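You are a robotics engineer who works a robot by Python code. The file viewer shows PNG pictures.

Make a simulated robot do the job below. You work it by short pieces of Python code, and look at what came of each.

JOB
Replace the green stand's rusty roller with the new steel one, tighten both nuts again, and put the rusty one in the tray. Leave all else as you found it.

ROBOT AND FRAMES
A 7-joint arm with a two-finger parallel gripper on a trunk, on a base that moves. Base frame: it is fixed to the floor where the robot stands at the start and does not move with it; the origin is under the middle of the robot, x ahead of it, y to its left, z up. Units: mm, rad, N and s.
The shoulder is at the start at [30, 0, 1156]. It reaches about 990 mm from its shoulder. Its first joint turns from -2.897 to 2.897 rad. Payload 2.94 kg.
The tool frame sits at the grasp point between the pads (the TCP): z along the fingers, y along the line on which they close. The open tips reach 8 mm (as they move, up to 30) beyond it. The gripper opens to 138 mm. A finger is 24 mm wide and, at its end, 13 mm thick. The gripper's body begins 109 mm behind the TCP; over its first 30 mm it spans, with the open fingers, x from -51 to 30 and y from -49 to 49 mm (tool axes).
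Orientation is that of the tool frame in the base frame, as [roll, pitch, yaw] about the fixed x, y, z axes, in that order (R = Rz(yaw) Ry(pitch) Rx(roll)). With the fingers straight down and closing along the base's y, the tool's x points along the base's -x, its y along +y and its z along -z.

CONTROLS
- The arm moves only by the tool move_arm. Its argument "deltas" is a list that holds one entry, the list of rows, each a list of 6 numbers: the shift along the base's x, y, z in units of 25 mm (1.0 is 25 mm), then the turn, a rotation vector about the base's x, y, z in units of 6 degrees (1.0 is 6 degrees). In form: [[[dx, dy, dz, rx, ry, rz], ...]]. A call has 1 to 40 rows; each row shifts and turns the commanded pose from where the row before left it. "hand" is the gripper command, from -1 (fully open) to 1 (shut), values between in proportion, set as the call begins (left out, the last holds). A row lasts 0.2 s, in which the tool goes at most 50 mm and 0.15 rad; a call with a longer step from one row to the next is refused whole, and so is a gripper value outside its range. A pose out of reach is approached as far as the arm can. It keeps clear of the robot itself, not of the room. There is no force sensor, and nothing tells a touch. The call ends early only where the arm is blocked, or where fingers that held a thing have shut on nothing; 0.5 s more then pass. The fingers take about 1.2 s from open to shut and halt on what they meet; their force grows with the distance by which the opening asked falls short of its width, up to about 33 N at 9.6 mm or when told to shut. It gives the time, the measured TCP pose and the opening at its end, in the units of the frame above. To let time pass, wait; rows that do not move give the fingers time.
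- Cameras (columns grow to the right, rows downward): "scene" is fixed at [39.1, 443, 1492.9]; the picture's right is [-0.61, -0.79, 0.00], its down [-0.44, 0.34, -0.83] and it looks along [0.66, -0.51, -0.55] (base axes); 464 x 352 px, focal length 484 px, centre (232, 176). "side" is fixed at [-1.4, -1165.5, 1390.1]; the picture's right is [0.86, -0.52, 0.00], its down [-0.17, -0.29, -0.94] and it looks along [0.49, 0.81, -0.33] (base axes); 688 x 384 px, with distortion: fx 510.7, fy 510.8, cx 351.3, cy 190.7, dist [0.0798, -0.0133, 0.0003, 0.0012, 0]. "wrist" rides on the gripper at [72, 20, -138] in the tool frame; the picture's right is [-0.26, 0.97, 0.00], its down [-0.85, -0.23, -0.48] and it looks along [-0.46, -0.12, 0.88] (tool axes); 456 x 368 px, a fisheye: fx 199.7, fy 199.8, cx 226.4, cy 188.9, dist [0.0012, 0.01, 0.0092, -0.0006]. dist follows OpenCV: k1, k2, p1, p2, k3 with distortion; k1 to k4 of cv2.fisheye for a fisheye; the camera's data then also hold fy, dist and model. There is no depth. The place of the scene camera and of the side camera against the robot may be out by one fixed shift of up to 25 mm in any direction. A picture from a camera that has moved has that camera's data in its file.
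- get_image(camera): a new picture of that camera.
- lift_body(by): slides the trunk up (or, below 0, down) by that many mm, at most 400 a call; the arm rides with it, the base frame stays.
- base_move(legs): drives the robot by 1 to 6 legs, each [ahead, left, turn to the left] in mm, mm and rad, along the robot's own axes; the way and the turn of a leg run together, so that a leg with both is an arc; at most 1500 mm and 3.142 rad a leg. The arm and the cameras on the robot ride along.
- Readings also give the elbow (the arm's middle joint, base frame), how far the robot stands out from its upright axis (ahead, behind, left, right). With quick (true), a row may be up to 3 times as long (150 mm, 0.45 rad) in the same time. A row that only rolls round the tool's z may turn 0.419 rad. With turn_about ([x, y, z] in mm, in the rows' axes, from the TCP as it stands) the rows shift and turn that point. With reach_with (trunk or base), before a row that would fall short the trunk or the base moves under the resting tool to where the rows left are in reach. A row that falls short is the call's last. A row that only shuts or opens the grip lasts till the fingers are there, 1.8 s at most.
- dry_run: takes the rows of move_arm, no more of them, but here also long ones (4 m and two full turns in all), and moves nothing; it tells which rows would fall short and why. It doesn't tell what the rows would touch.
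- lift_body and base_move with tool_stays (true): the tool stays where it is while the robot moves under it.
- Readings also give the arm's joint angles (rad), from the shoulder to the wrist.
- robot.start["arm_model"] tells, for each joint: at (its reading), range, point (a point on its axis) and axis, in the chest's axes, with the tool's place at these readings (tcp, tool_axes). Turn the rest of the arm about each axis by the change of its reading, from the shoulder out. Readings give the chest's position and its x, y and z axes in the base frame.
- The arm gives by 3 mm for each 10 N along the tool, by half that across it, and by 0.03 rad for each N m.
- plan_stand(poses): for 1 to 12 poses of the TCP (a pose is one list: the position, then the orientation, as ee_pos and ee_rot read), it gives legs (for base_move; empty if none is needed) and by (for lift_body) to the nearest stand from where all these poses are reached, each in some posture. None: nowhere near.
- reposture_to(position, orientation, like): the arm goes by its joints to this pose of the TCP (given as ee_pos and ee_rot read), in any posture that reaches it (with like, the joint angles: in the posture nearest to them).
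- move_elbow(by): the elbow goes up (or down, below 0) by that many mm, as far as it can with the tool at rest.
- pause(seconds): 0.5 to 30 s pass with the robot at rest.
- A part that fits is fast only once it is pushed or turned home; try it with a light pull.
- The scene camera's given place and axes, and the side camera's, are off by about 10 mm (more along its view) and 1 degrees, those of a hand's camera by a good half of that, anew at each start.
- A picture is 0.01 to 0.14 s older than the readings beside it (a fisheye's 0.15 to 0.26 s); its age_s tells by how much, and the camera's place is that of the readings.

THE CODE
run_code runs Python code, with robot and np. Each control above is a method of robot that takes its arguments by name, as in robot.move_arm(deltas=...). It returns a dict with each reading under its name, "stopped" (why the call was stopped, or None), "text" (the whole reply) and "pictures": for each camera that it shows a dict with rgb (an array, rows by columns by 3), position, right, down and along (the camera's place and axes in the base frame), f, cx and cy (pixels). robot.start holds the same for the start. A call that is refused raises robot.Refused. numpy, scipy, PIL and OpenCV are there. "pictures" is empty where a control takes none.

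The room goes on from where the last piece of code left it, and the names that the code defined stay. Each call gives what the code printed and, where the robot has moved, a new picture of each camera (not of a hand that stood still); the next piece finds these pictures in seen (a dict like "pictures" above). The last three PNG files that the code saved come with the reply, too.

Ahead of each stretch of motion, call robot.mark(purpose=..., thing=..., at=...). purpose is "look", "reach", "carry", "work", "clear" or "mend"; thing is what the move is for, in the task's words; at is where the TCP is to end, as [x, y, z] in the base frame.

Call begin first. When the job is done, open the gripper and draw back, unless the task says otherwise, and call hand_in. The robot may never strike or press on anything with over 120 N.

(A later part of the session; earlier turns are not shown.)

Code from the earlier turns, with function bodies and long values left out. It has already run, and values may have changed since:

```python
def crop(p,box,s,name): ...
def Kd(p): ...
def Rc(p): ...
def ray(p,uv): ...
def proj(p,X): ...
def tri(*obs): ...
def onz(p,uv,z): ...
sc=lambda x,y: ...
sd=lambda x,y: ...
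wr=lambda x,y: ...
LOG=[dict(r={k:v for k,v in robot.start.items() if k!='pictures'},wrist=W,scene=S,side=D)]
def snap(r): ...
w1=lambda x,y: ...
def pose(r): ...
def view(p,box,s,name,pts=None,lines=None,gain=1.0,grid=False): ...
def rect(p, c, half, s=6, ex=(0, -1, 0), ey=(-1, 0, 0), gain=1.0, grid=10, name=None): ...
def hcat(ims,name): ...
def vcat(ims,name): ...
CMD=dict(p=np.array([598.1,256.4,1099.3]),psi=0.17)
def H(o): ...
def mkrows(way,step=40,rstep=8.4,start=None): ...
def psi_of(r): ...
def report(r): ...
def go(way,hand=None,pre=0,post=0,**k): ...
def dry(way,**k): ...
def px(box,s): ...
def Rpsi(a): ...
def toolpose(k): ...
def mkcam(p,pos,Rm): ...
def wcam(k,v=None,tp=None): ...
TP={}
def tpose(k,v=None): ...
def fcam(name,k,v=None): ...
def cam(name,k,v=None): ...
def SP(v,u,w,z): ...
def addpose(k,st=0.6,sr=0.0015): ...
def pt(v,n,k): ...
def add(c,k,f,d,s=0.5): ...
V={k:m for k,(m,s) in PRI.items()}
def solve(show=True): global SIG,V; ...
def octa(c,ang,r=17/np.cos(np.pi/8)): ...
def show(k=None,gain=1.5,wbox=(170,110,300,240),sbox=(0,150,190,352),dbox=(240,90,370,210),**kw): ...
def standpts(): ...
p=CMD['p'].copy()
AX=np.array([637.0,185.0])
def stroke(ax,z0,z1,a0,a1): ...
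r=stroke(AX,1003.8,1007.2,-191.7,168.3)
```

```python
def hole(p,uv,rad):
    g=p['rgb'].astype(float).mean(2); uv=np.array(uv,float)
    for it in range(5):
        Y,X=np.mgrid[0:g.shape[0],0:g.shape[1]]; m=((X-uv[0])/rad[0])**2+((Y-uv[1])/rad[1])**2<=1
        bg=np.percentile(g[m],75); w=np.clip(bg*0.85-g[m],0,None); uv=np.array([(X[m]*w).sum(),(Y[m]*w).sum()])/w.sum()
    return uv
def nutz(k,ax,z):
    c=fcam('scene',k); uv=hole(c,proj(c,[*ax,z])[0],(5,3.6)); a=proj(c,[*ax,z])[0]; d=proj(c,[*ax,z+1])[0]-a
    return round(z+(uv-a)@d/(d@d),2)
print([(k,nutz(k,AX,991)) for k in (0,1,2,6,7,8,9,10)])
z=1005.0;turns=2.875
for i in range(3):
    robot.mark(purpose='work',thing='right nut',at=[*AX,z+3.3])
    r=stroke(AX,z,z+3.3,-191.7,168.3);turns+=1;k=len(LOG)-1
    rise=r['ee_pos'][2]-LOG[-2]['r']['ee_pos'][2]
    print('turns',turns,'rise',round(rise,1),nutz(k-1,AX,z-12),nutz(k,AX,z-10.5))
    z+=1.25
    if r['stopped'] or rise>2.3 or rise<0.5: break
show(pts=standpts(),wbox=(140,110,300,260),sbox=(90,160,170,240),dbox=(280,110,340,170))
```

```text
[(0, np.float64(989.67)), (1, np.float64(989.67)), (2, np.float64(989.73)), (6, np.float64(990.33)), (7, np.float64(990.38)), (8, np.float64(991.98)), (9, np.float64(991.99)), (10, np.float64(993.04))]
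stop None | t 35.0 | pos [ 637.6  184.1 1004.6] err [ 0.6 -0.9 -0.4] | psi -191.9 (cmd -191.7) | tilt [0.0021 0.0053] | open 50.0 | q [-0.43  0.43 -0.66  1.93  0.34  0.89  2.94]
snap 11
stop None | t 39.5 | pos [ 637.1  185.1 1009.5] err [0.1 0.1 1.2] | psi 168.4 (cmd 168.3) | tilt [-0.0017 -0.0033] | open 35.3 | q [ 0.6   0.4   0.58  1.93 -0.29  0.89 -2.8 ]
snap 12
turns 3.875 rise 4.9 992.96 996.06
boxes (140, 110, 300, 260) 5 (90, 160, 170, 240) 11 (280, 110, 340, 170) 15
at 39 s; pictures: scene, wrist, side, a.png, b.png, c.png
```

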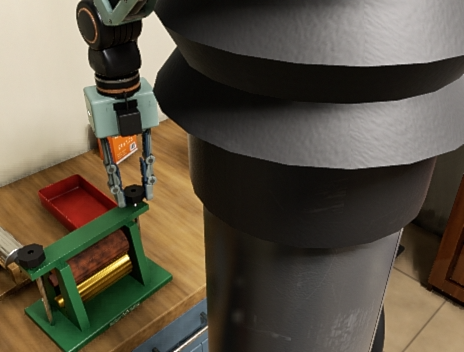

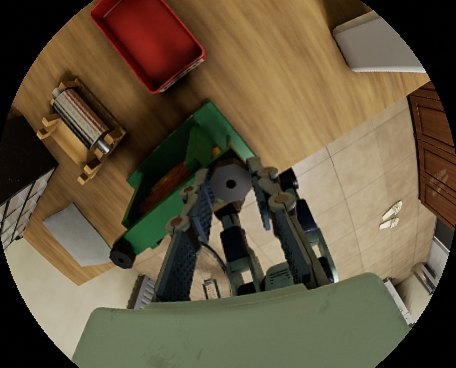

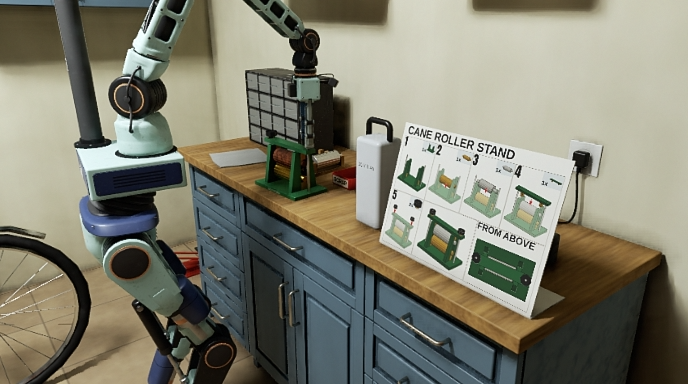

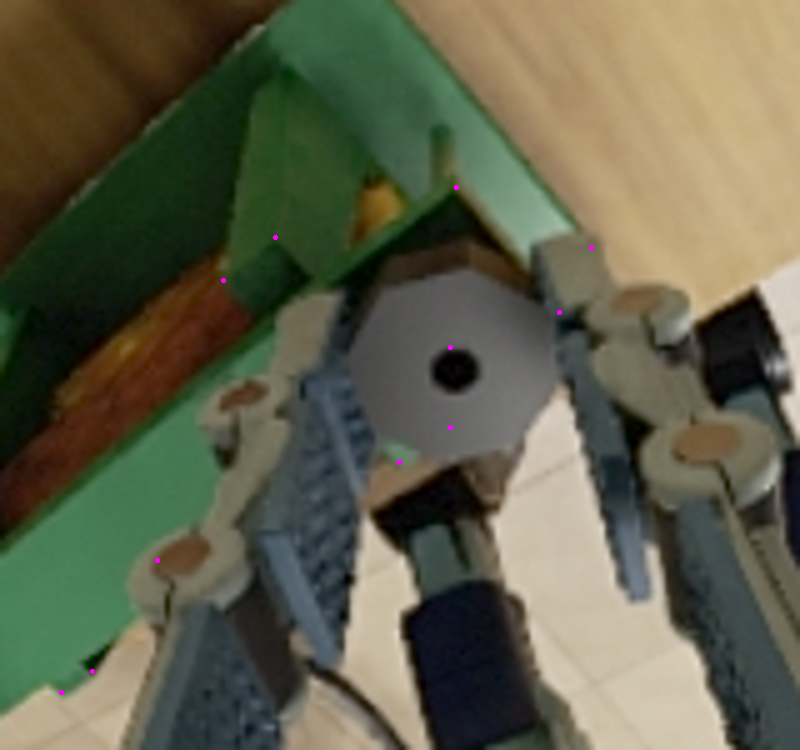

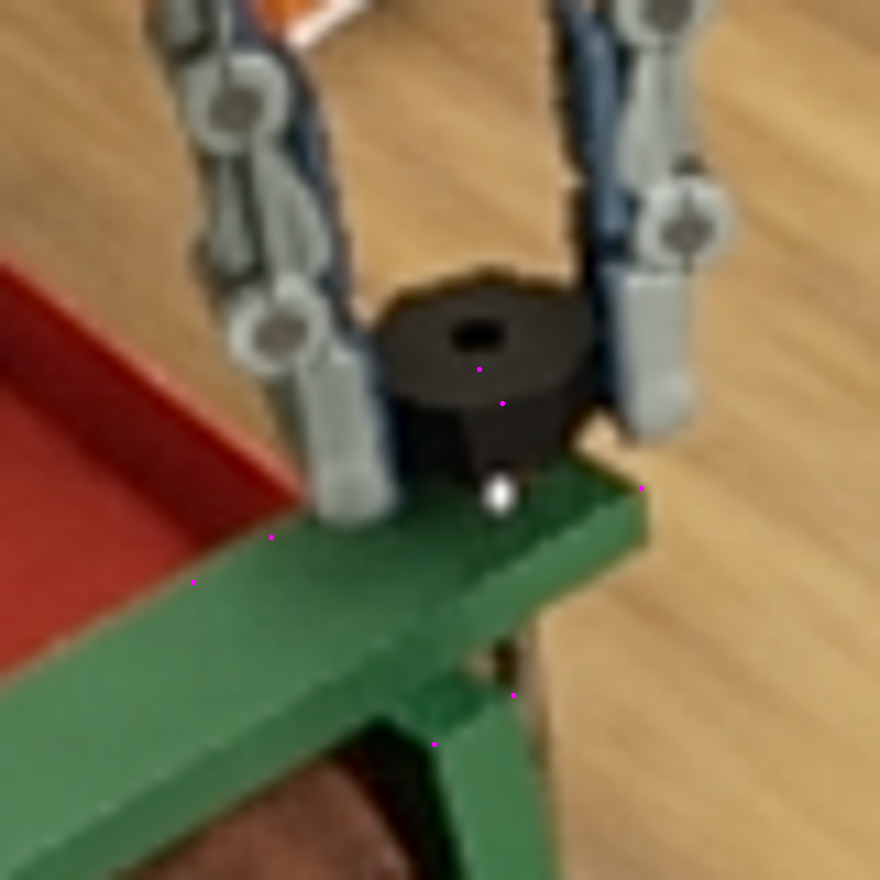

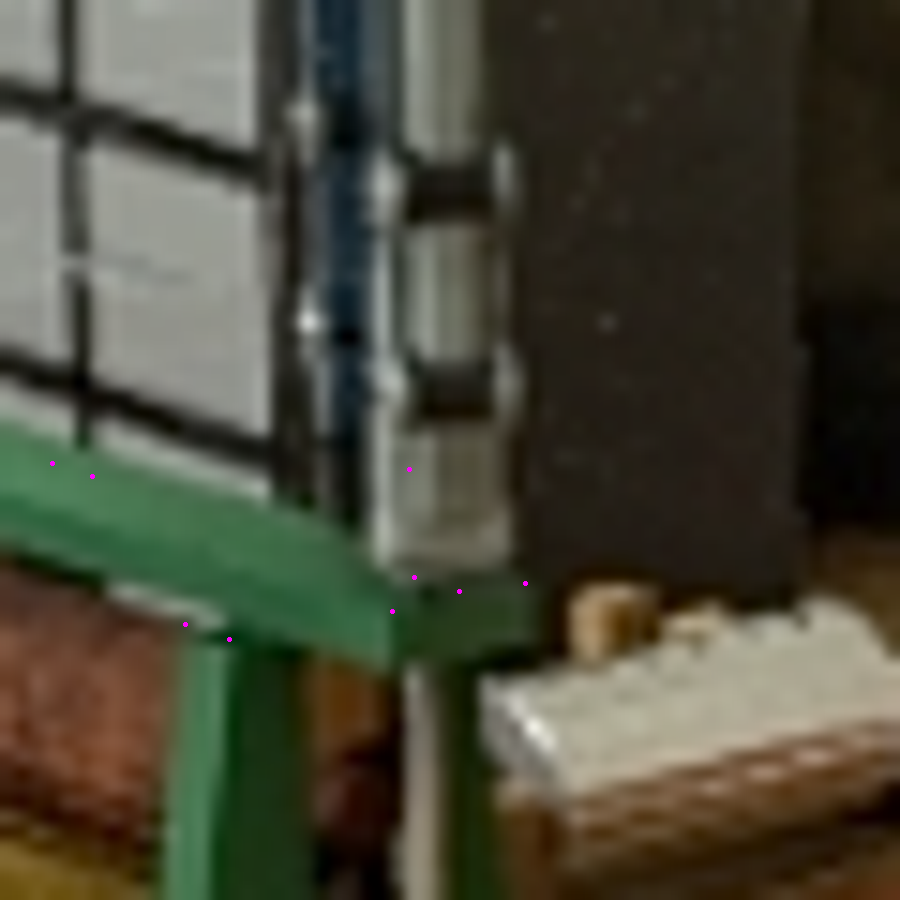

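```python
from scipy.ndimage import gaussian_filter as gf
def patch(c,ctr,half,s=1):
    a=np.array(rect(c,ctr,half,s,grid=0)).astype(float).mean(2); a=np.log(a+5); a=gf(a,1.2*s)-gf(a,7*s); return (a-a.mean())/a.std()
def sweep(c1,c2,xy,half,zs):
    v=[(patch(c1,[*xy,z],half)*patch(c2,[*xy,z],half)).mean() for z in zs]; i=int(np.argmax(v)); return zs[i],round(v[i],2)
zs=np.arange(800,835,0.5)
for a,b in [(wcam(0),wcam(1)),(wcam(0),wcam(4)),(wcam(1),wcam(4)),(wcam(0),wcam(5)),(fcam('scene',0),wcam(4))]:
    print(sweep(a,b,(620,70),(40,50),zs),sweep(a,b,(770,70),(40,50),zs))
ex=SP(V,1,0,0)-SP(V,0,0,0);ev=SP(V,0,1,0)-SP(V,0,0,0);EU=ex;EV=ev
hcat([rect(fcam('side',0),SP(V,-V['Bl'],0,830),(75,30),6,ex=ev,ey=(0,0,-1),gain=1.5)],'a.png')
hcat([rect(fcam('scene',0),SP(V,-40,-V['Bw'],830),(80,30),6,ex=-ex,ey=(0,0,-1),gain=1.5)],'b.png')
hcat([rect(fcam('side',0),SP(V,-V['co'],0,900),(60,100),5,ex=ev,ey=(0,0,-1),gain=1.8),rect(fcam('scene',0),SP(V,V['co'],0,900),(60,100),5,ex=-ev,ey=(0,0,-1),gain=1.8)],'c.png')
```

```text
(np.float64(816.5), np.float64(0.95)) (np.float64(814.5), np.float64(0.19))
(np.float64(814.5), np.float64(0.14)) (np.float64(816.5), np.float64(0.92))
(np.float64(809.0), np.float64(0.15)) (np.float64(825.0), np.float64(0.34))
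(np.float64(833.5), np.float64(0.11)) (np.float64(810.5), np.float64(0.13))
(np.float64(811.5), np.float64(0.14)) (np.float64(816.0), np.float64(0.49))
at 39 s; pictures: a.png, b.png, c.png
```

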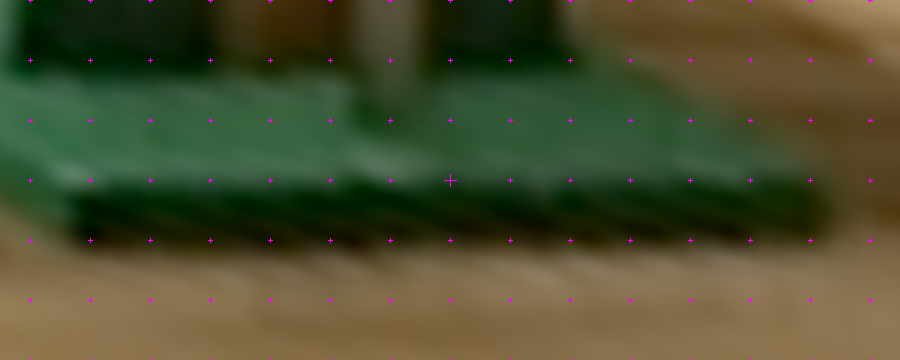

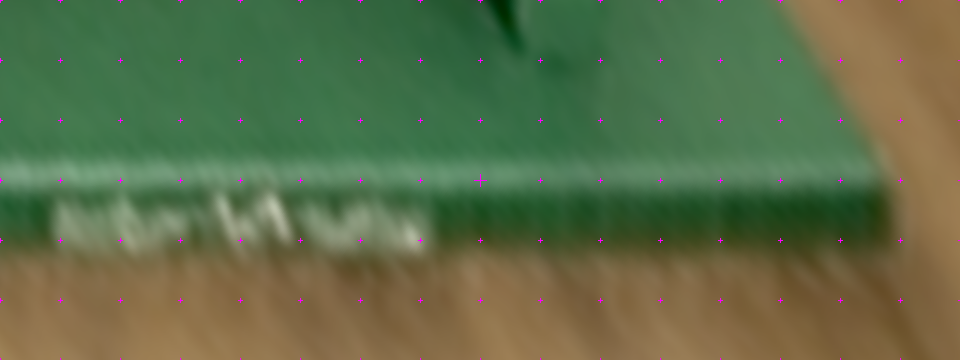

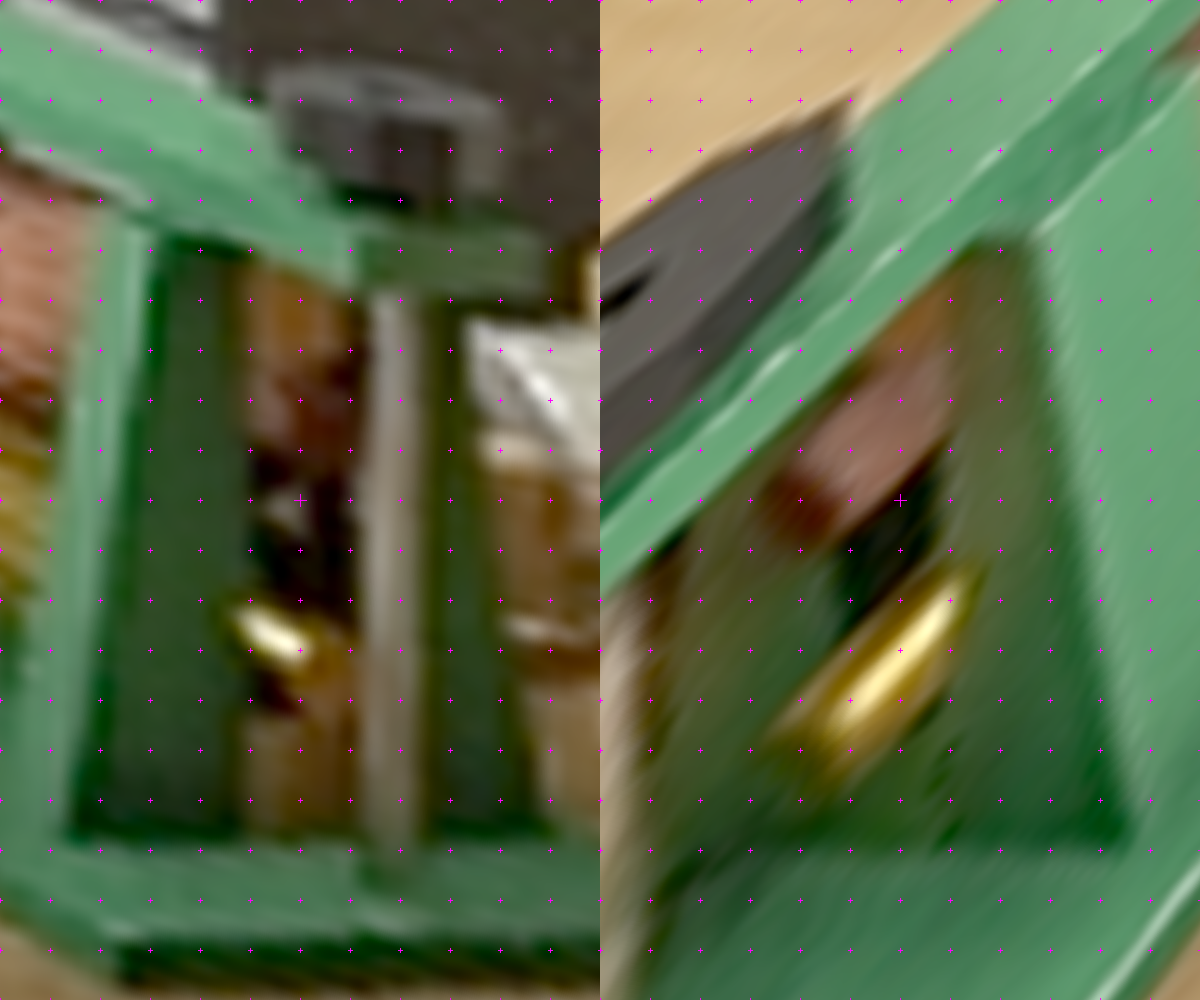

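```python
ZC=817.0
S0=fcam('scene',0);D0=fcam('side',0)
print('canister',onz(S0,(243,210),ZC),onz(S0,(218,195),ZC),onz(S0,(269,195),ZC),onz(wcam(4),(354,160),ZC),onz(wcam(4),(368,137),ZC))
print('handle',tri((S0,(243,79)),(D0,(379,119))))
print('edge',onz(S0,(200,290),ZC),onz(S0,(300,224),ZC))
print('orange',onz(S0,(116,165),ZC),onz(S0,(137,149),ZC))
print('organizer',onz(wcam(0),wr(748,545),ZC),onz(wcam(0),wr(712,735),ZC))
print(proj(S0,[[610,75,840],[760,70,850],[650,70,850],[870,70,850]]))
hcat([rect(wcam(0),[740,250,ZC],(400,260),1.5,grid=50,gain=1.2)],'a.png')
```

```text
canister [661.9 -71.9 817. ] [738.7 -60.  817. ] [ 669.9 -152.9  817. ] [681.2 -62.  817. ] [735.7 -67.9 817. ]
handle (array([ 704.9,  -98.9, 1098.9]), [0.1, 0.1])
edge [527.  130.7 817. ] [ 553.7 -138.9  817. ]
orange [989.7  70.5 817. ] [1027.4   -7.1  817. ]
organizer [782.9 553.4 817. ] [940.2 572.7 817. ]
[[199.66860409 242.3524673 ]
 [162.13522712 199.40721511]
 [190.32887198 226.49918159]
 [137.65748617 175.88595206]]
at 39 s; pictures: a.png
```

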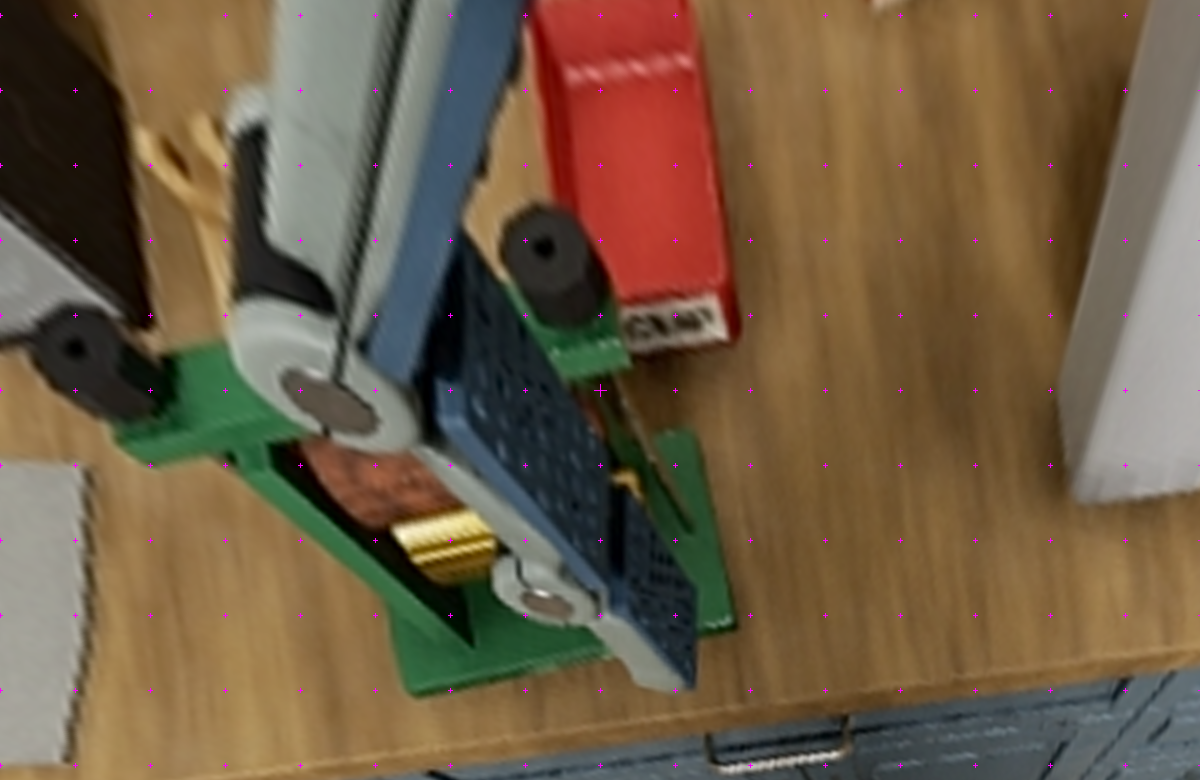

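```python
PR=np.array([600,75,851.6])
robot.mark(purpose='carry',thing='right nut',at=list(PR))
r=go([([*AX,1016],168.3,8),([*AX,1040],160,14)])
if not r['stopped'] and abs(r['ee_pos'][2]-1040)<2.5 and r['opening']>30:
    r=go([([612,105,1035],112),([600,75,990],78),([600,75,880],12),([600,75,860],12,12),(PR,12,5)],post=1)
show(wbox=(140,110,300,260),sbox=(110,170,220,280),dbox=(280,120,370,230))
```

```text
stop None | t 40.6 | pos [ 636.9  185.3 1040. ] err [-0.1  0.3  0. ] | psi 160.1 (cmd 160.0) | tilt [-0.0021  0.0001] | open 35.3 | q [ 0.6   0.35  0.57  1.89 -0.23  0.97 -2.71]
snap 13
stop None | t 45.4 | pos [599.8  75.4 851.6] err [-0.2  0.4  0. ] | psi 11.8 (cmd 12.0) | tilt [-0.0009 -0.0008] | open 35.3 | q [ 0.34  0.65 -0.04  2.02  0.06  0.47 -0.64]
snap 14
boxes (140, 110, 300, 260) 5 (110, 170, 220, 280) 8 (280, 120, 370, 230) 8
at 45 s; pictures: scene, wrist, side, a.png, b.png, c.png
```

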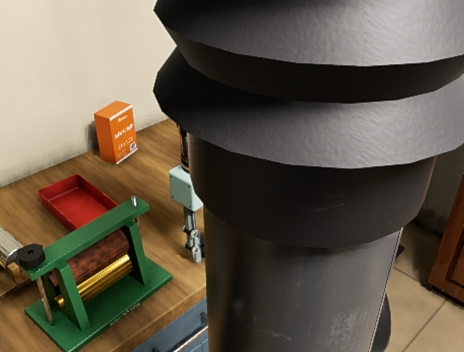

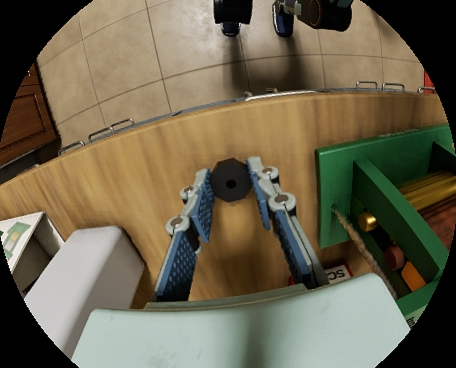

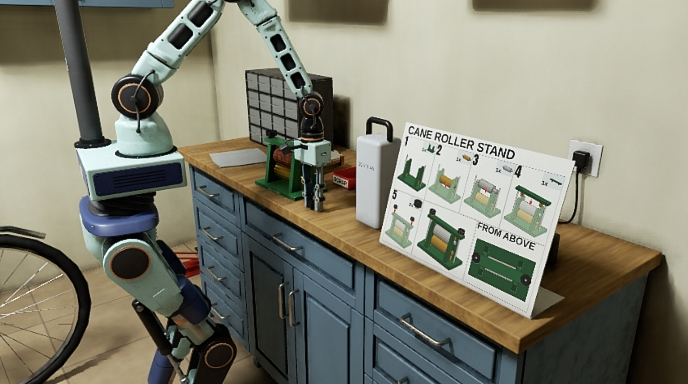

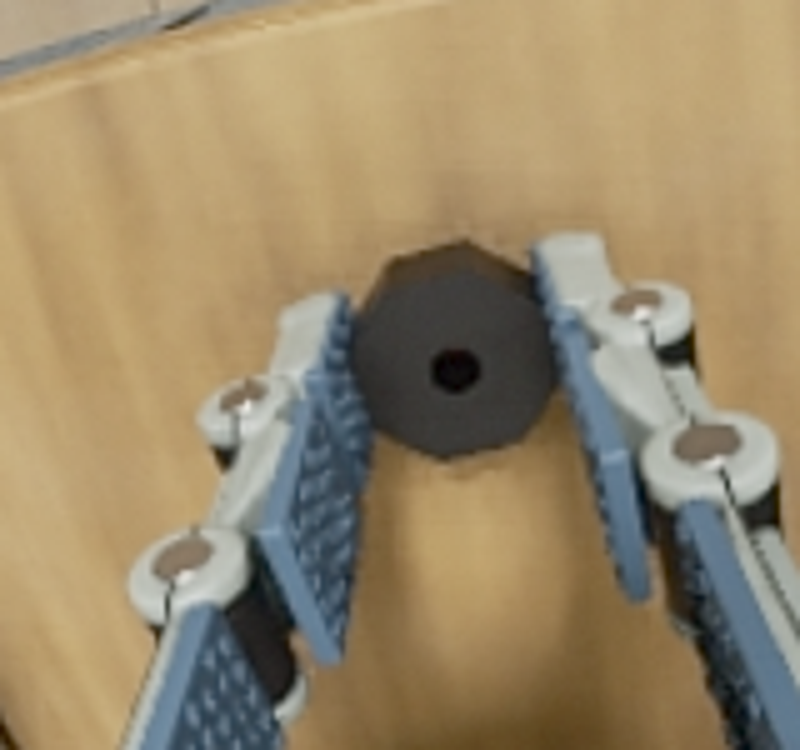

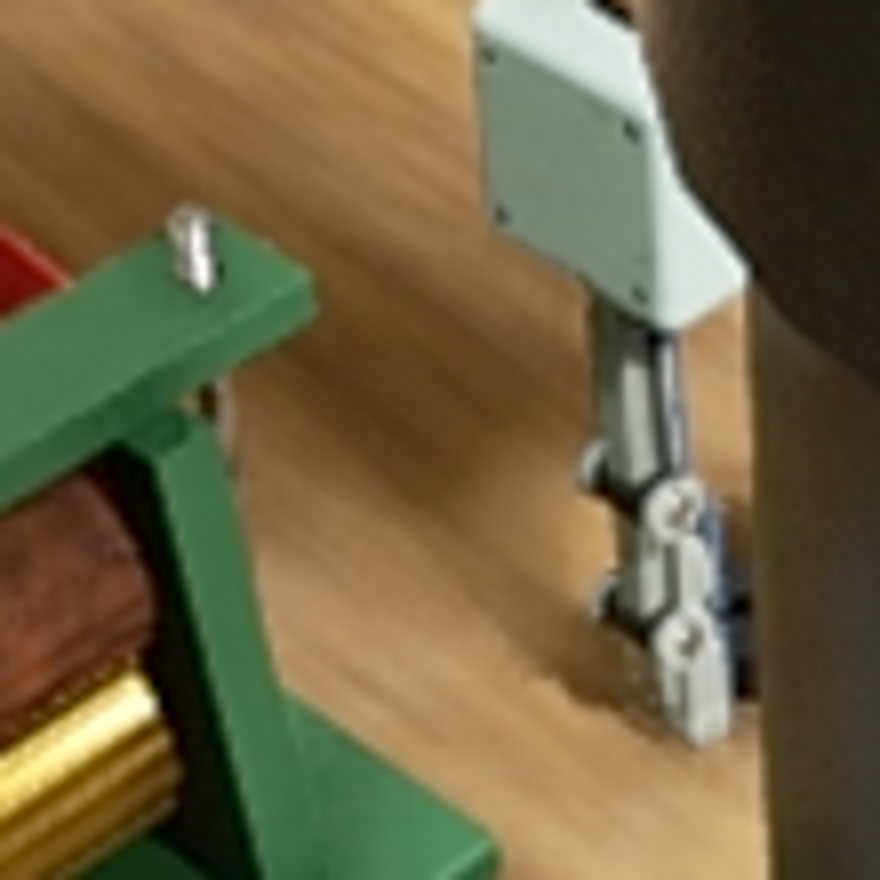

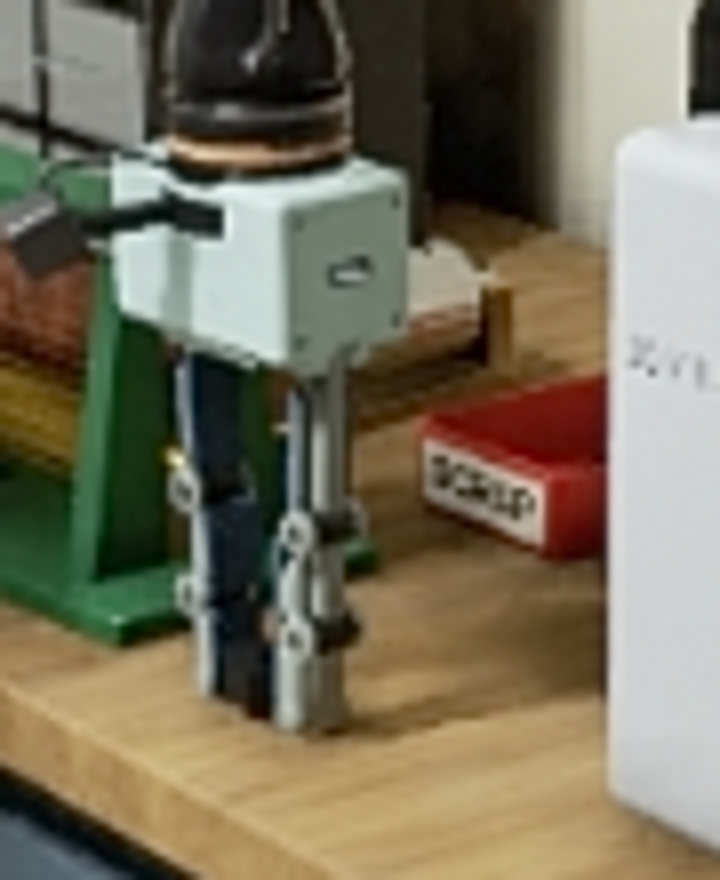

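```python
c=wcam(14)
for a in (wcam(0),wcam(1),wcam(12),wcam(11),S0):
    print(sweep(a,c,(620,10),(40,22),zs),sweep(a,c,(565,60),(14,50),zs))
view(c,(300,110,456,340),5,'a.png',gain=1.6,pts=standpts()+[SP(V,-V['Bl'],w,ZC) for w in (-V['Bw'],0,V['Bw'])])
hcat([rect(c,SP(V,-V['co'],0,900),(60,80),5,ex=EV,ey=(0,0,-1),gain=1.8),rect(c,SP(V,-82,0,900),(60,80),5,ex=EV,ey=(0,0,-1),gain=1.8)],'b.png')
rect(c,SP(V,-V['Bl'],0,830),(75,30),7,ex=EV,ey=(0,0,-1),gain=1.5,name='c.png')
```

```text
(np.float64(834.5), np.float64(0.12)) (np.float64(818.0), np.float64(0.04))
(np.float64(834.5), np.float64(0.06)) (np.float64(806.0), np.float64(0.13))
(np.float64(821.5), np.float64(0.0)) (np.float64(806.5), np.float64(0.09))
(np.float64(800.0), np.float64(0.01)) (np.float64(800.0), np.float64(-0.02))
(np.float64(834.5), np.float64(0.23)) (np.float64(811.0), np.float64(0.19))
at 45 s; pictures: a.png, b.png, c.png
```

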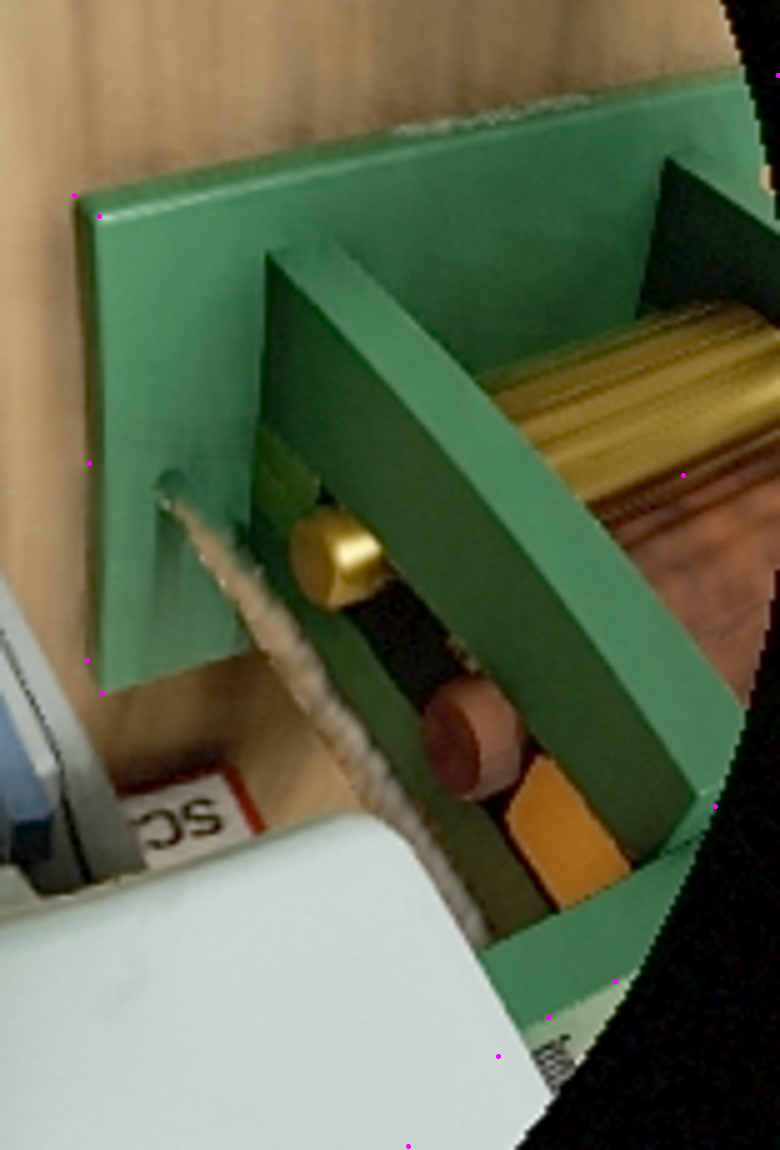

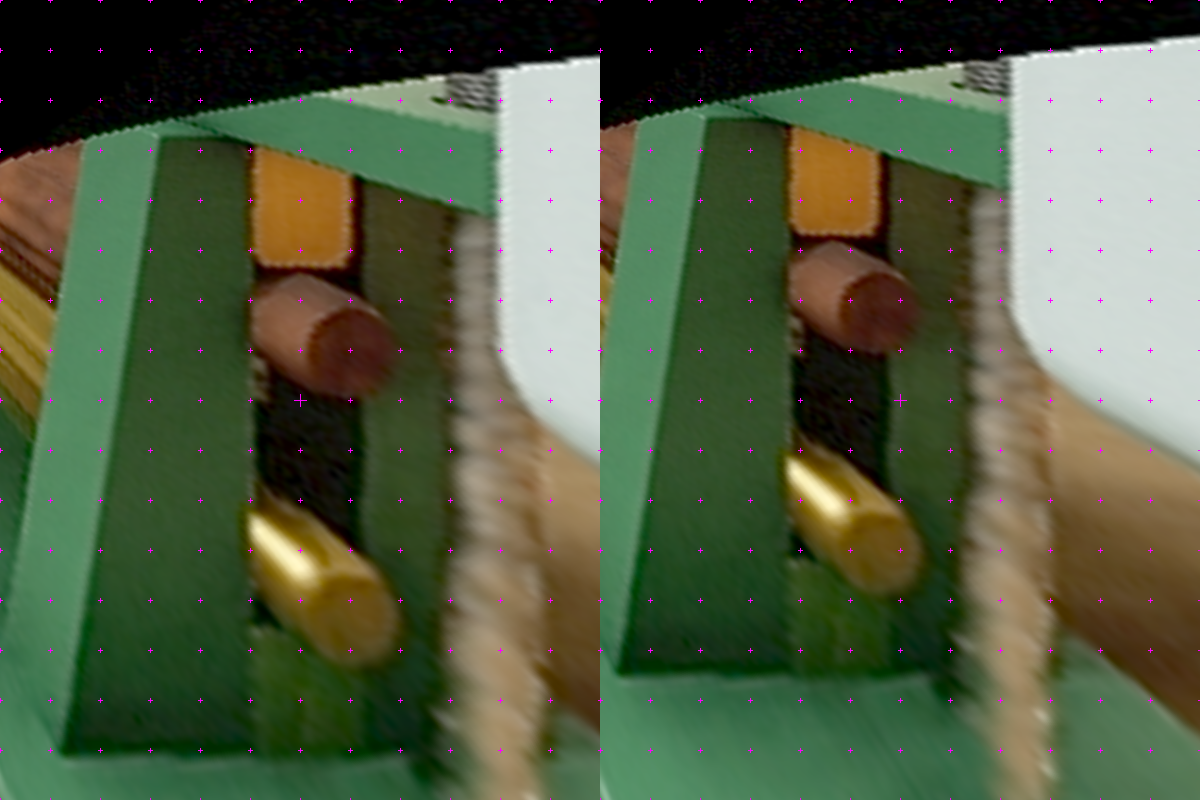

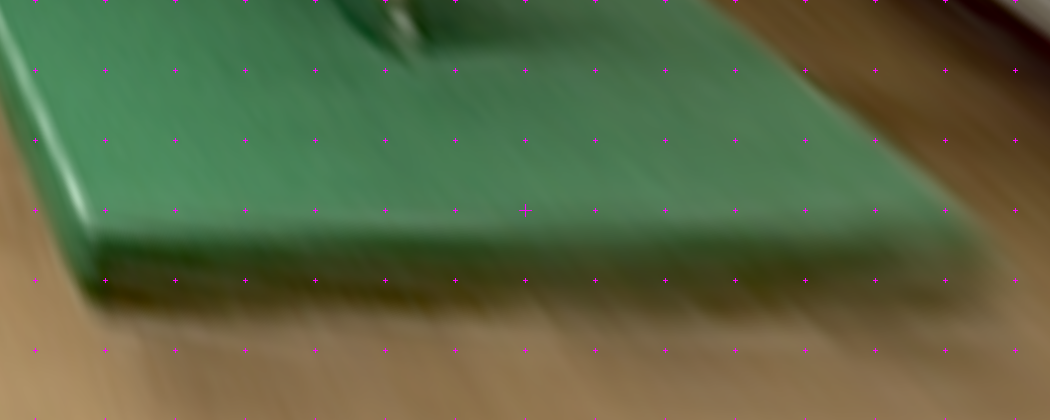

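```python
NL=pt(V,'nut L',0)
for c,f,vs in ((wcam(4),px((40,80),6),[(87,424),(35,460),(30,530),(65,595),(120,619)]),(wcam(1),px((165,70),7),[(1108,392),(1105,462),(1050,513),(985,508),(1060,335)])):
    d=np.array([onz(c,f(*q),V['zn'])-NL for q in vs]); print(((np.degrees(np.arctan2(d[:,1],d[:,0]))-22.5)%45-45).round(1),np.hypot(d[:,0],d[:,1]).round(1))
robot.mark(purpose='clear',thing='right nut',at=[600,75,890])
r=go([(PR,12)],hand=H(54),post=1)
print(hole(LOG[14]['wrist'],(230.5,183.5),(8,8)),hole(LOG[15]['wrist'],(230.5,183.5),(8,8)))
robot.mark(purpose='reach',thing='left nut',at=[NL[0],NL[1],1030])
r=go([([600,75,885],12,18),([600,80,1010],-21),([602,130,1055],-46),([598,340,1055],-130),([NL[0],NL[1],1045],-140),([NL[0],NL[1],1030],-147.5)],post=1)
show(pts=standpts(),lines=[octa(NL,-12.5)],sbox=(0,170,220,330))
```

```text
[-24.2 -12.2  -6.3  -8.8  -7.4] [20.5 17.6 19.  19.8 18.1]
[-10.6  -9.8 -13.2 -13.7  -7. ] [18.5 18.9 18.4 17.8 18.8]
stop None | t 46.4 | pos [599.8  75.4 851.5] err [-0.2  0.4 -0.1] | psi 11.8 (cmd 12.0) | tilt [ 0.0011 -0.0004] | open 54.2 | q [ 0.34  0.65 -0.04  2.02  0.06  0.46 -0.64]
snap 15
[230.60596581 183.69117906] [230.5212674  183.58809655]
stop None | t 51.3 | pos [ 596.1  368.5 1029.7] err [-1.7  0.1 -0.3] | psi -147.5 (cmd -147.5) | tilt [ 0.0009 -0.0013] | open 54.2 | q [-0.57  0.28 -0.28  1.98  0.1   0.9   2.81]
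snap 16
boxes (170, 110, 300, 240) 7 (0, 170, 220, 330) 4 (240, 90, 370, 210) 7
at 51 s; pictures: scene, wrist, side, a.png, b.png, c.png
```

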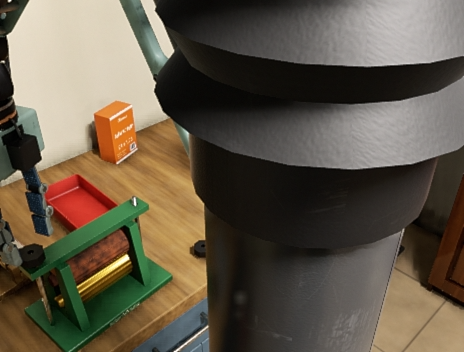

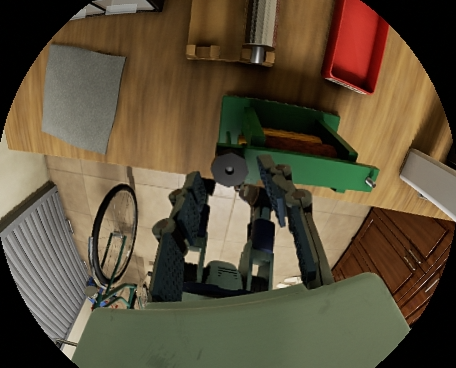

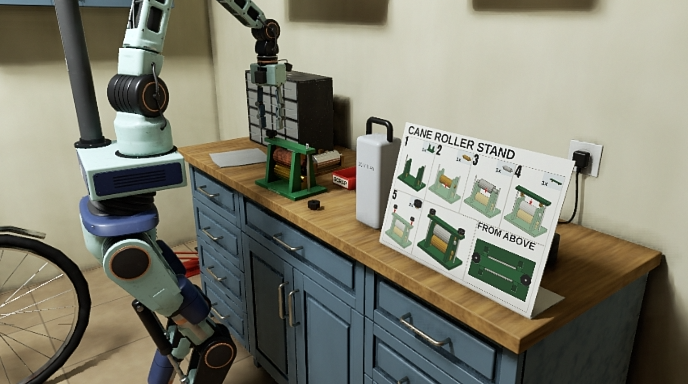

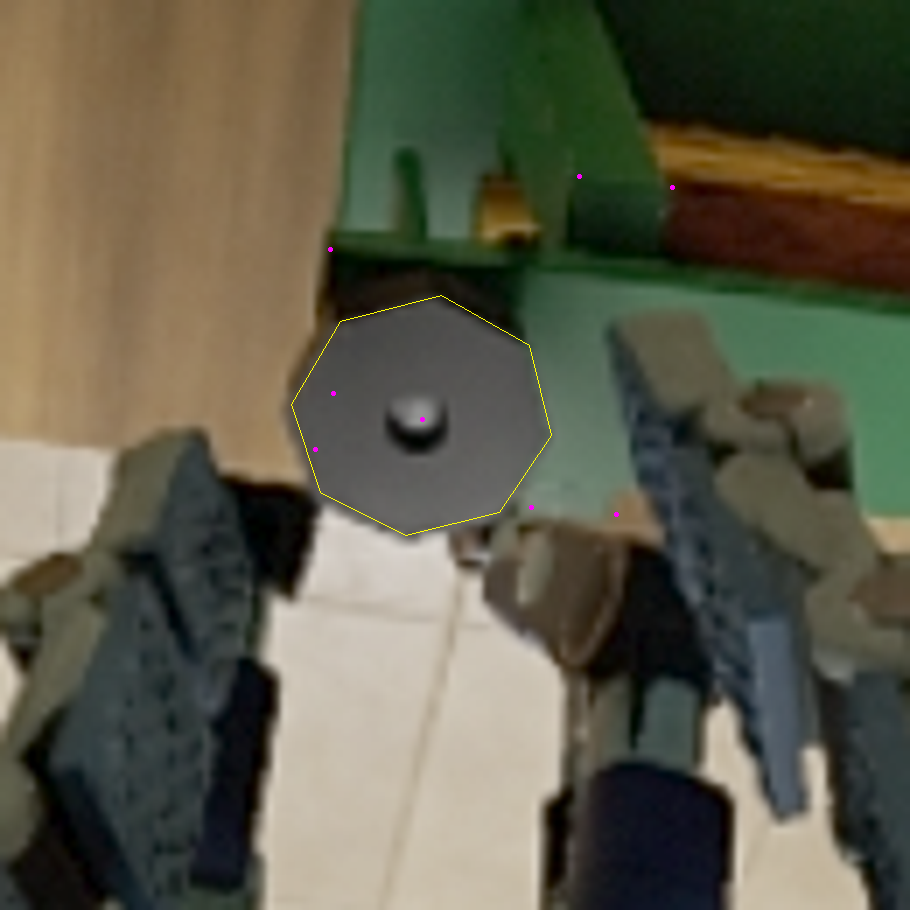

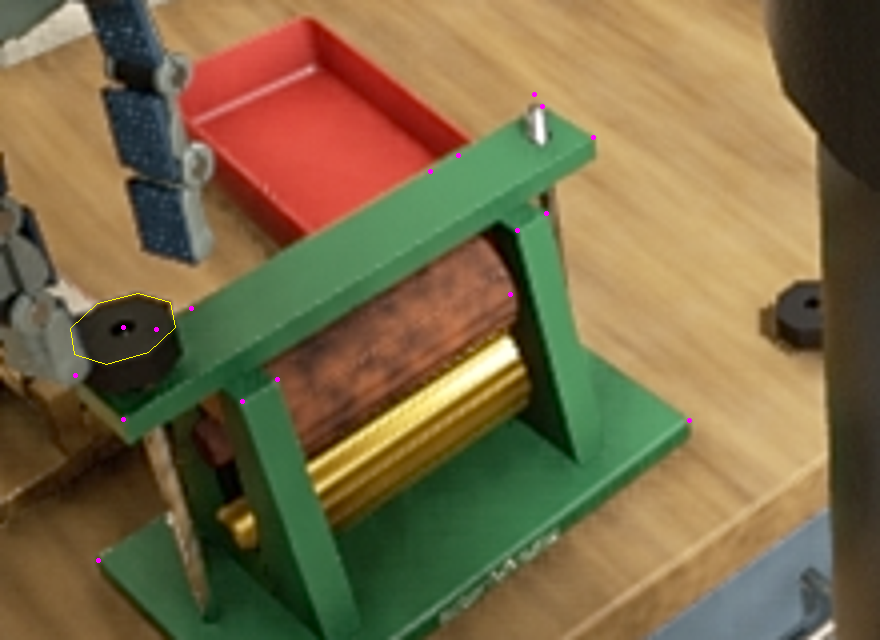

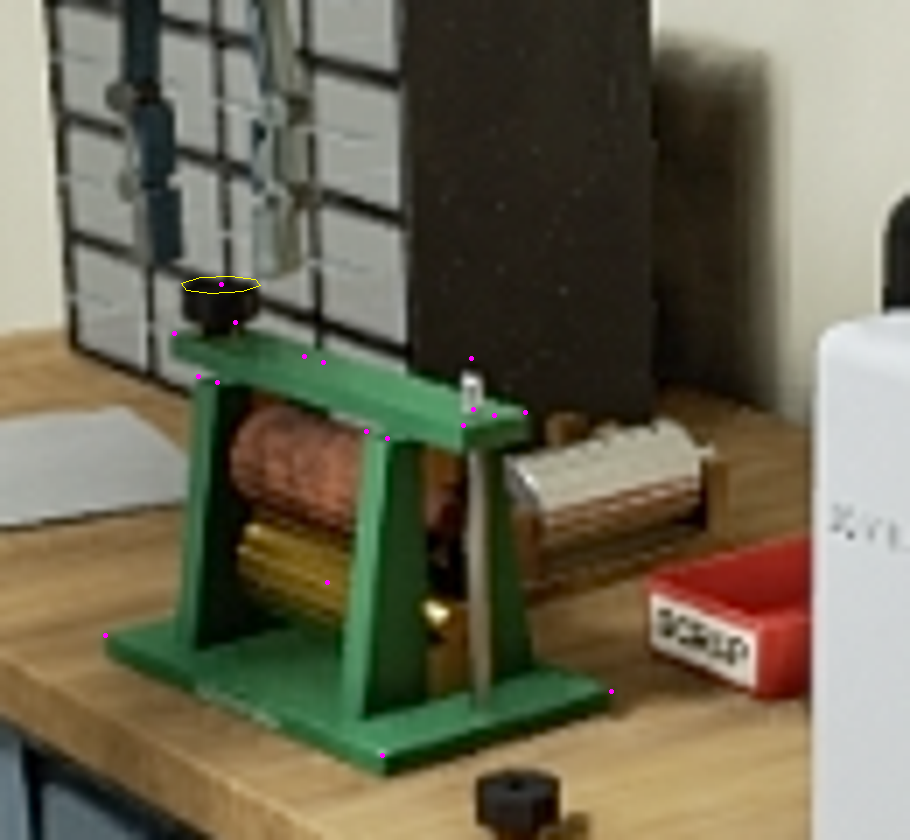

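```python
def ccam(k):  # wrist camera placed by the commanded pose
    p,a=LOG[k]['cmd']; return wcam(k,tp=(p,Rpsi(a)))
uv=px((170,110),7)(417,422)
print(onz(ccam(16),uv,V['zn']),onz(wcam(16),uv,V['zn']))
for k in (3,7,9,11):
    uv_=hole(LOG[k]['wrist'],(230.5,183.5),(8,8)); print(k,uv_,onz(ccam(k),uv_,LOG[k]['cmd'][0][2]-11.9))
AL=(onz(ccam(16),uv,V['zn'])[:2]+NL[:2])/2;print(AL)
robot.mark(purpose='reach',thing='left nut',at=[*AL,1001.5])
r=go([([*AL,1001.5],-146,12)],post=1)
dry([([*AL,1002.6],214,40,23.9)])
robot.mark(purpose='work',thing='left nut',at=[*AL,1002.6])
r=go([([*AL,1001.5],-122,40,6),([*AL,1002.6],214,40,23.9)],hand=1,pre=1,post=1);LOG[-1]['contact']=True
print([nutz(k,AL,990) for k in (0,16,len(LOG)-1)])
show(pts=standpts(),sbox=(0,170,220,330))
```

```text
[597.4 369.2 989.7] [597.3 369.1 989.7]
3 [230.68623597 184.24767103] [635.9 184.4 989.6]
7 [230.35470412 184.59954156] [635.6 185.7 990.5]
9 [229.61687526 183.59197518] [636.8 185.8 991.9]
11 [230.46050735 183.52379156] [636.5 185.2 993.1]
[597.59739994 368.81302824]
stop None | t 52.4 | pos [ 598.7  368.8 1001.7] err [ 1.1 -0.   0.2] | psi -145.7 (cmd -146.0) | tilt [ 0.0006 -0.0027] | open 54.2 | q [-0.55  0.33 -0.27  2.01  0.12  0.82  2.76]
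snap 17
every row is in reach
stop None | t 57.4 | pos [ 598.   368.8 1003. ] err [ 0.4 -0.   0.4] | psi 214.3 (cmd 214.0) | tilt [-0.0009  0.0013] | open 34.8 | q [ 0.52  0.52  1.04  2.   -0.56  0.94 -2.92]
snap 18
[np.float64(990.03), np.float64(990.0), np.float64(990.99)]
boxes (170, 110, 300, 240) 7 (0, 170, 220, 330) 4 (240, 90, 370, 210) 7
at 57 s; pictures: scene, wrist, side, a.png, b.png, c.png
```

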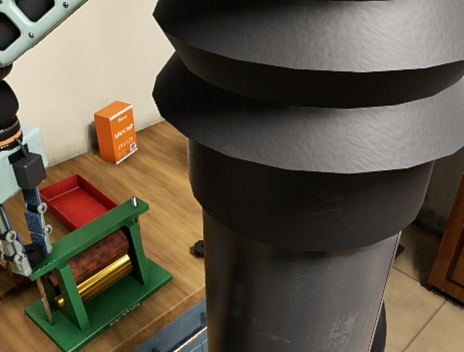

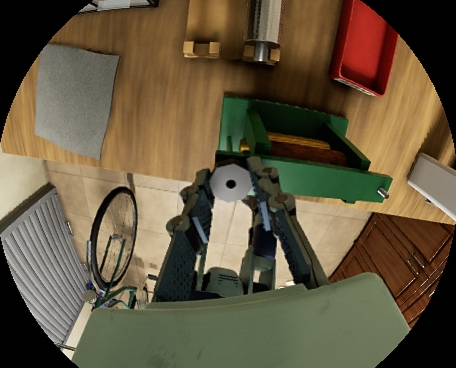

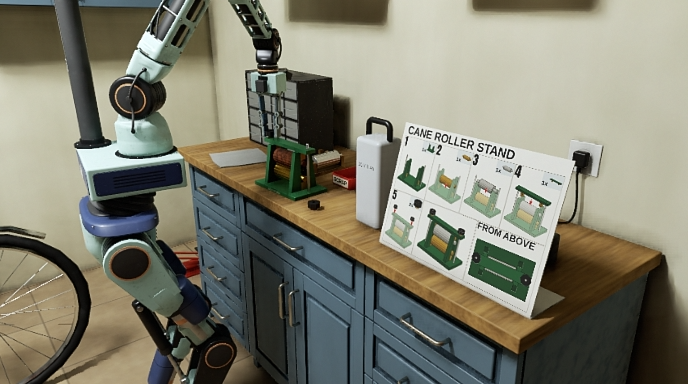

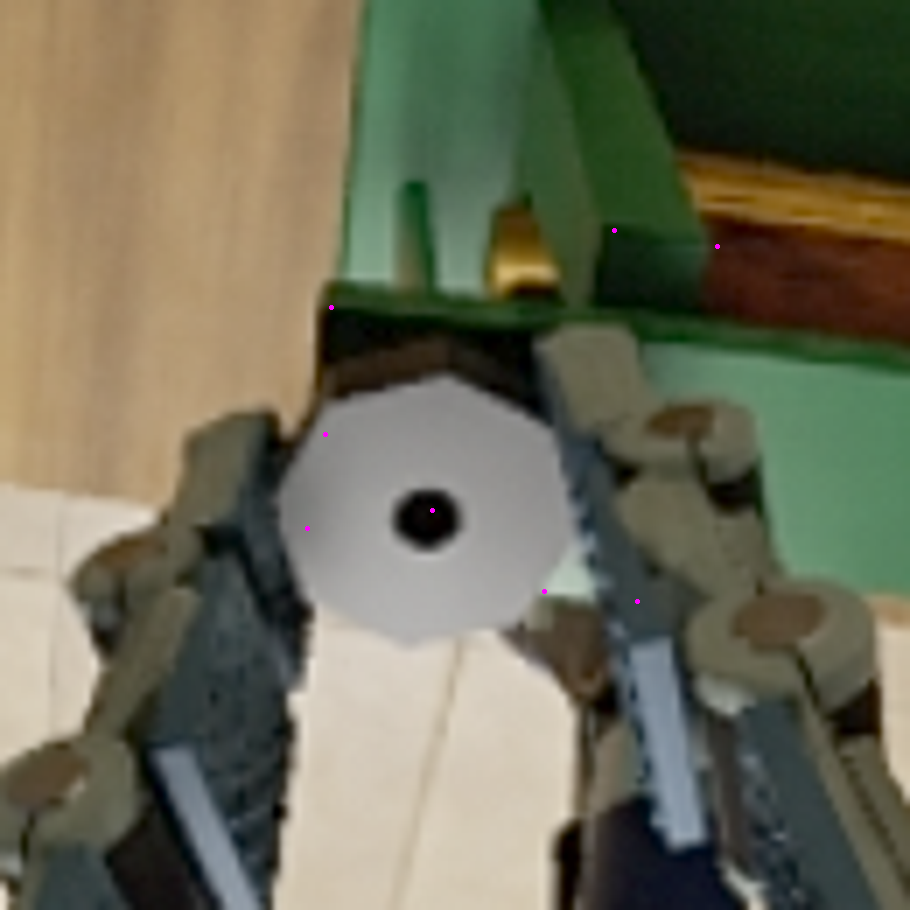

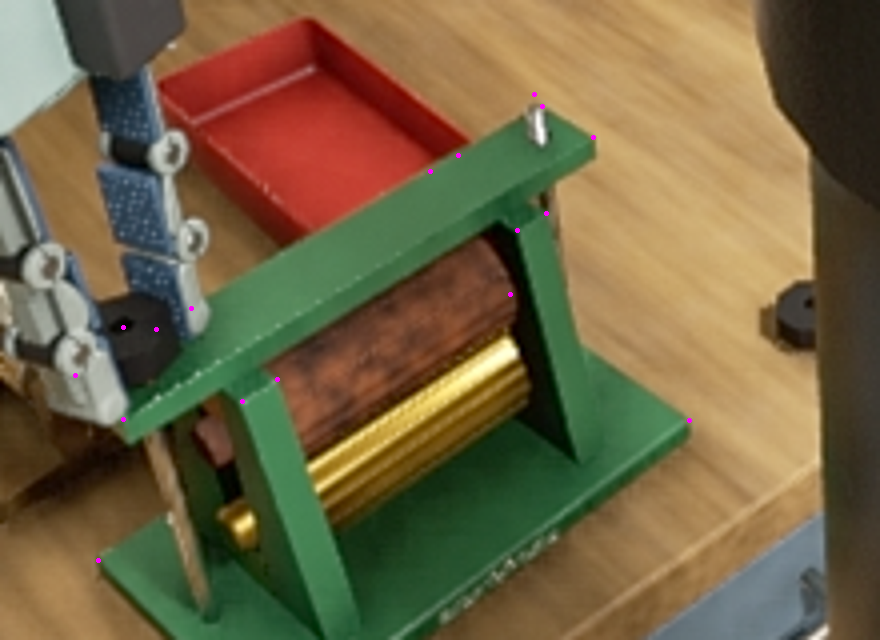

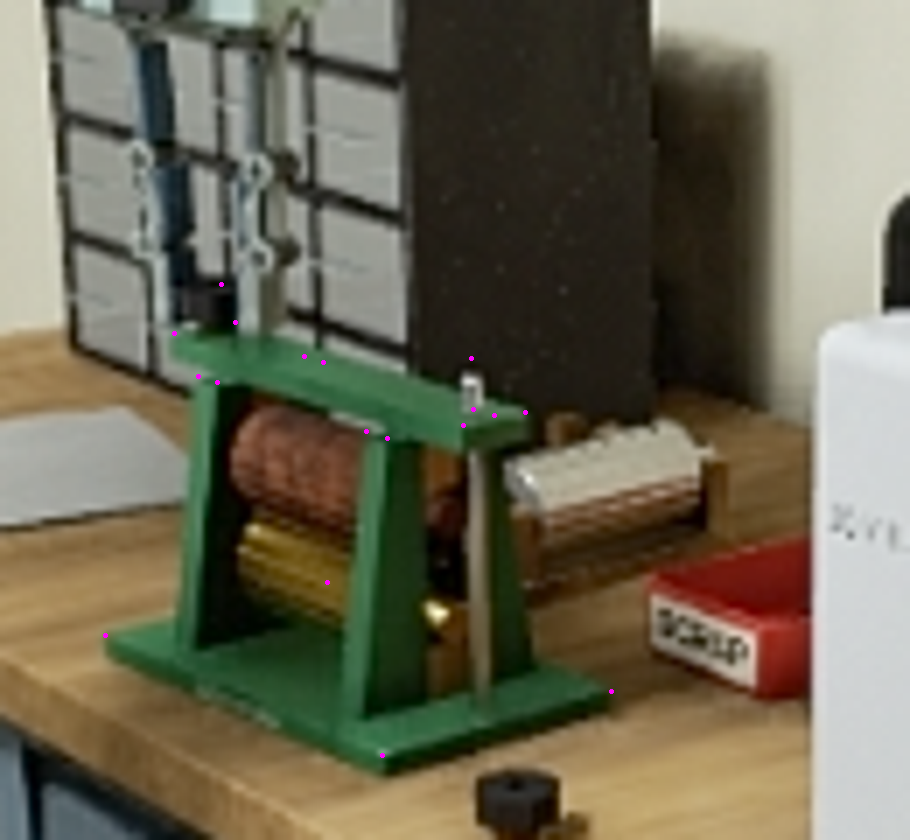

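```python
z=1002.6;turns=1
for i in range(4):
    pull=0 if turns<2 else 2.0
    robot.mark(purpose='work',thing='left nut',at=[*AL,z+1.25+pull])
    r=stroke(AL,z,z+1.25+pull,-146,214);turns+=1;k=len(LOG)-1
    n0,n1=nutz(k-1,AL,z-12),nutz(k,AL,z-10.5)
    print('turns',turns,'rise',round(r['ee_pos'][2]-LOG[-2]['r']['ee_pos'][2],1),n0,n1)
    z+=1.25
    if r['stopped'] or n1-n0>2.3 or n1-n0<0.4: break
show(pts=standpts(),sbox=(0,170,220,330))
```

```text
stop None | t 61.8 | pos [ 598.2  368.8 1003. ] err [ 0.6 -0.   0.4] | psi -146.4 (cmd -146.0) | tilt [0.0033 0.0041] | open 49.6 | q [-0.54  0.32 -0.25  2.01  0.11  0.82  2.78]
snap 19
stop None | t 66.1 | pos [ 598.5  369.1 1004.3] err [0.9 0.3 0.4] | psi 214.1 (cmd 214.0) | tilt [0.0005 0.0011] | open 34.8 | q [ 0.54  0.53  1.07  2.01 -0.58  0.94 -2.9 ]
snap 20
turns 2 rise 1.3 990.95 992.16
stop None | t 70.3 | pos [ 598.6  368.9 1004.4] err [1.  0.1 0.5] | psi -146.1 (cmd -146.0) | tilt [-0.0012 -0.0001] | open 49.7 | q [-0.48  0.32 -0.19  2.    0.08  0.83  2.8 ]
snap 21
stop None | t 74.9 | pos [ 598.8  368.5 1008.8] err [ 1.2 -0.3  1.7] | psi 214.1 (cmd 214.0) | tilt [ 0.0017 -0.0008] | open 35.0 | q [ 0.55  0.54  1.08  2.   -0.58  0.96 -2.9 ]
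snap 22
turns 3 rise 4.4 992.09 996.02
boxes (170, 110, 300, 240) 7 (0, 170, 220, 330) 4 (240, 90, 370, 210) 7
at 75 s; pictures: scene, wrist, side, a.png, b.png, c.png
```

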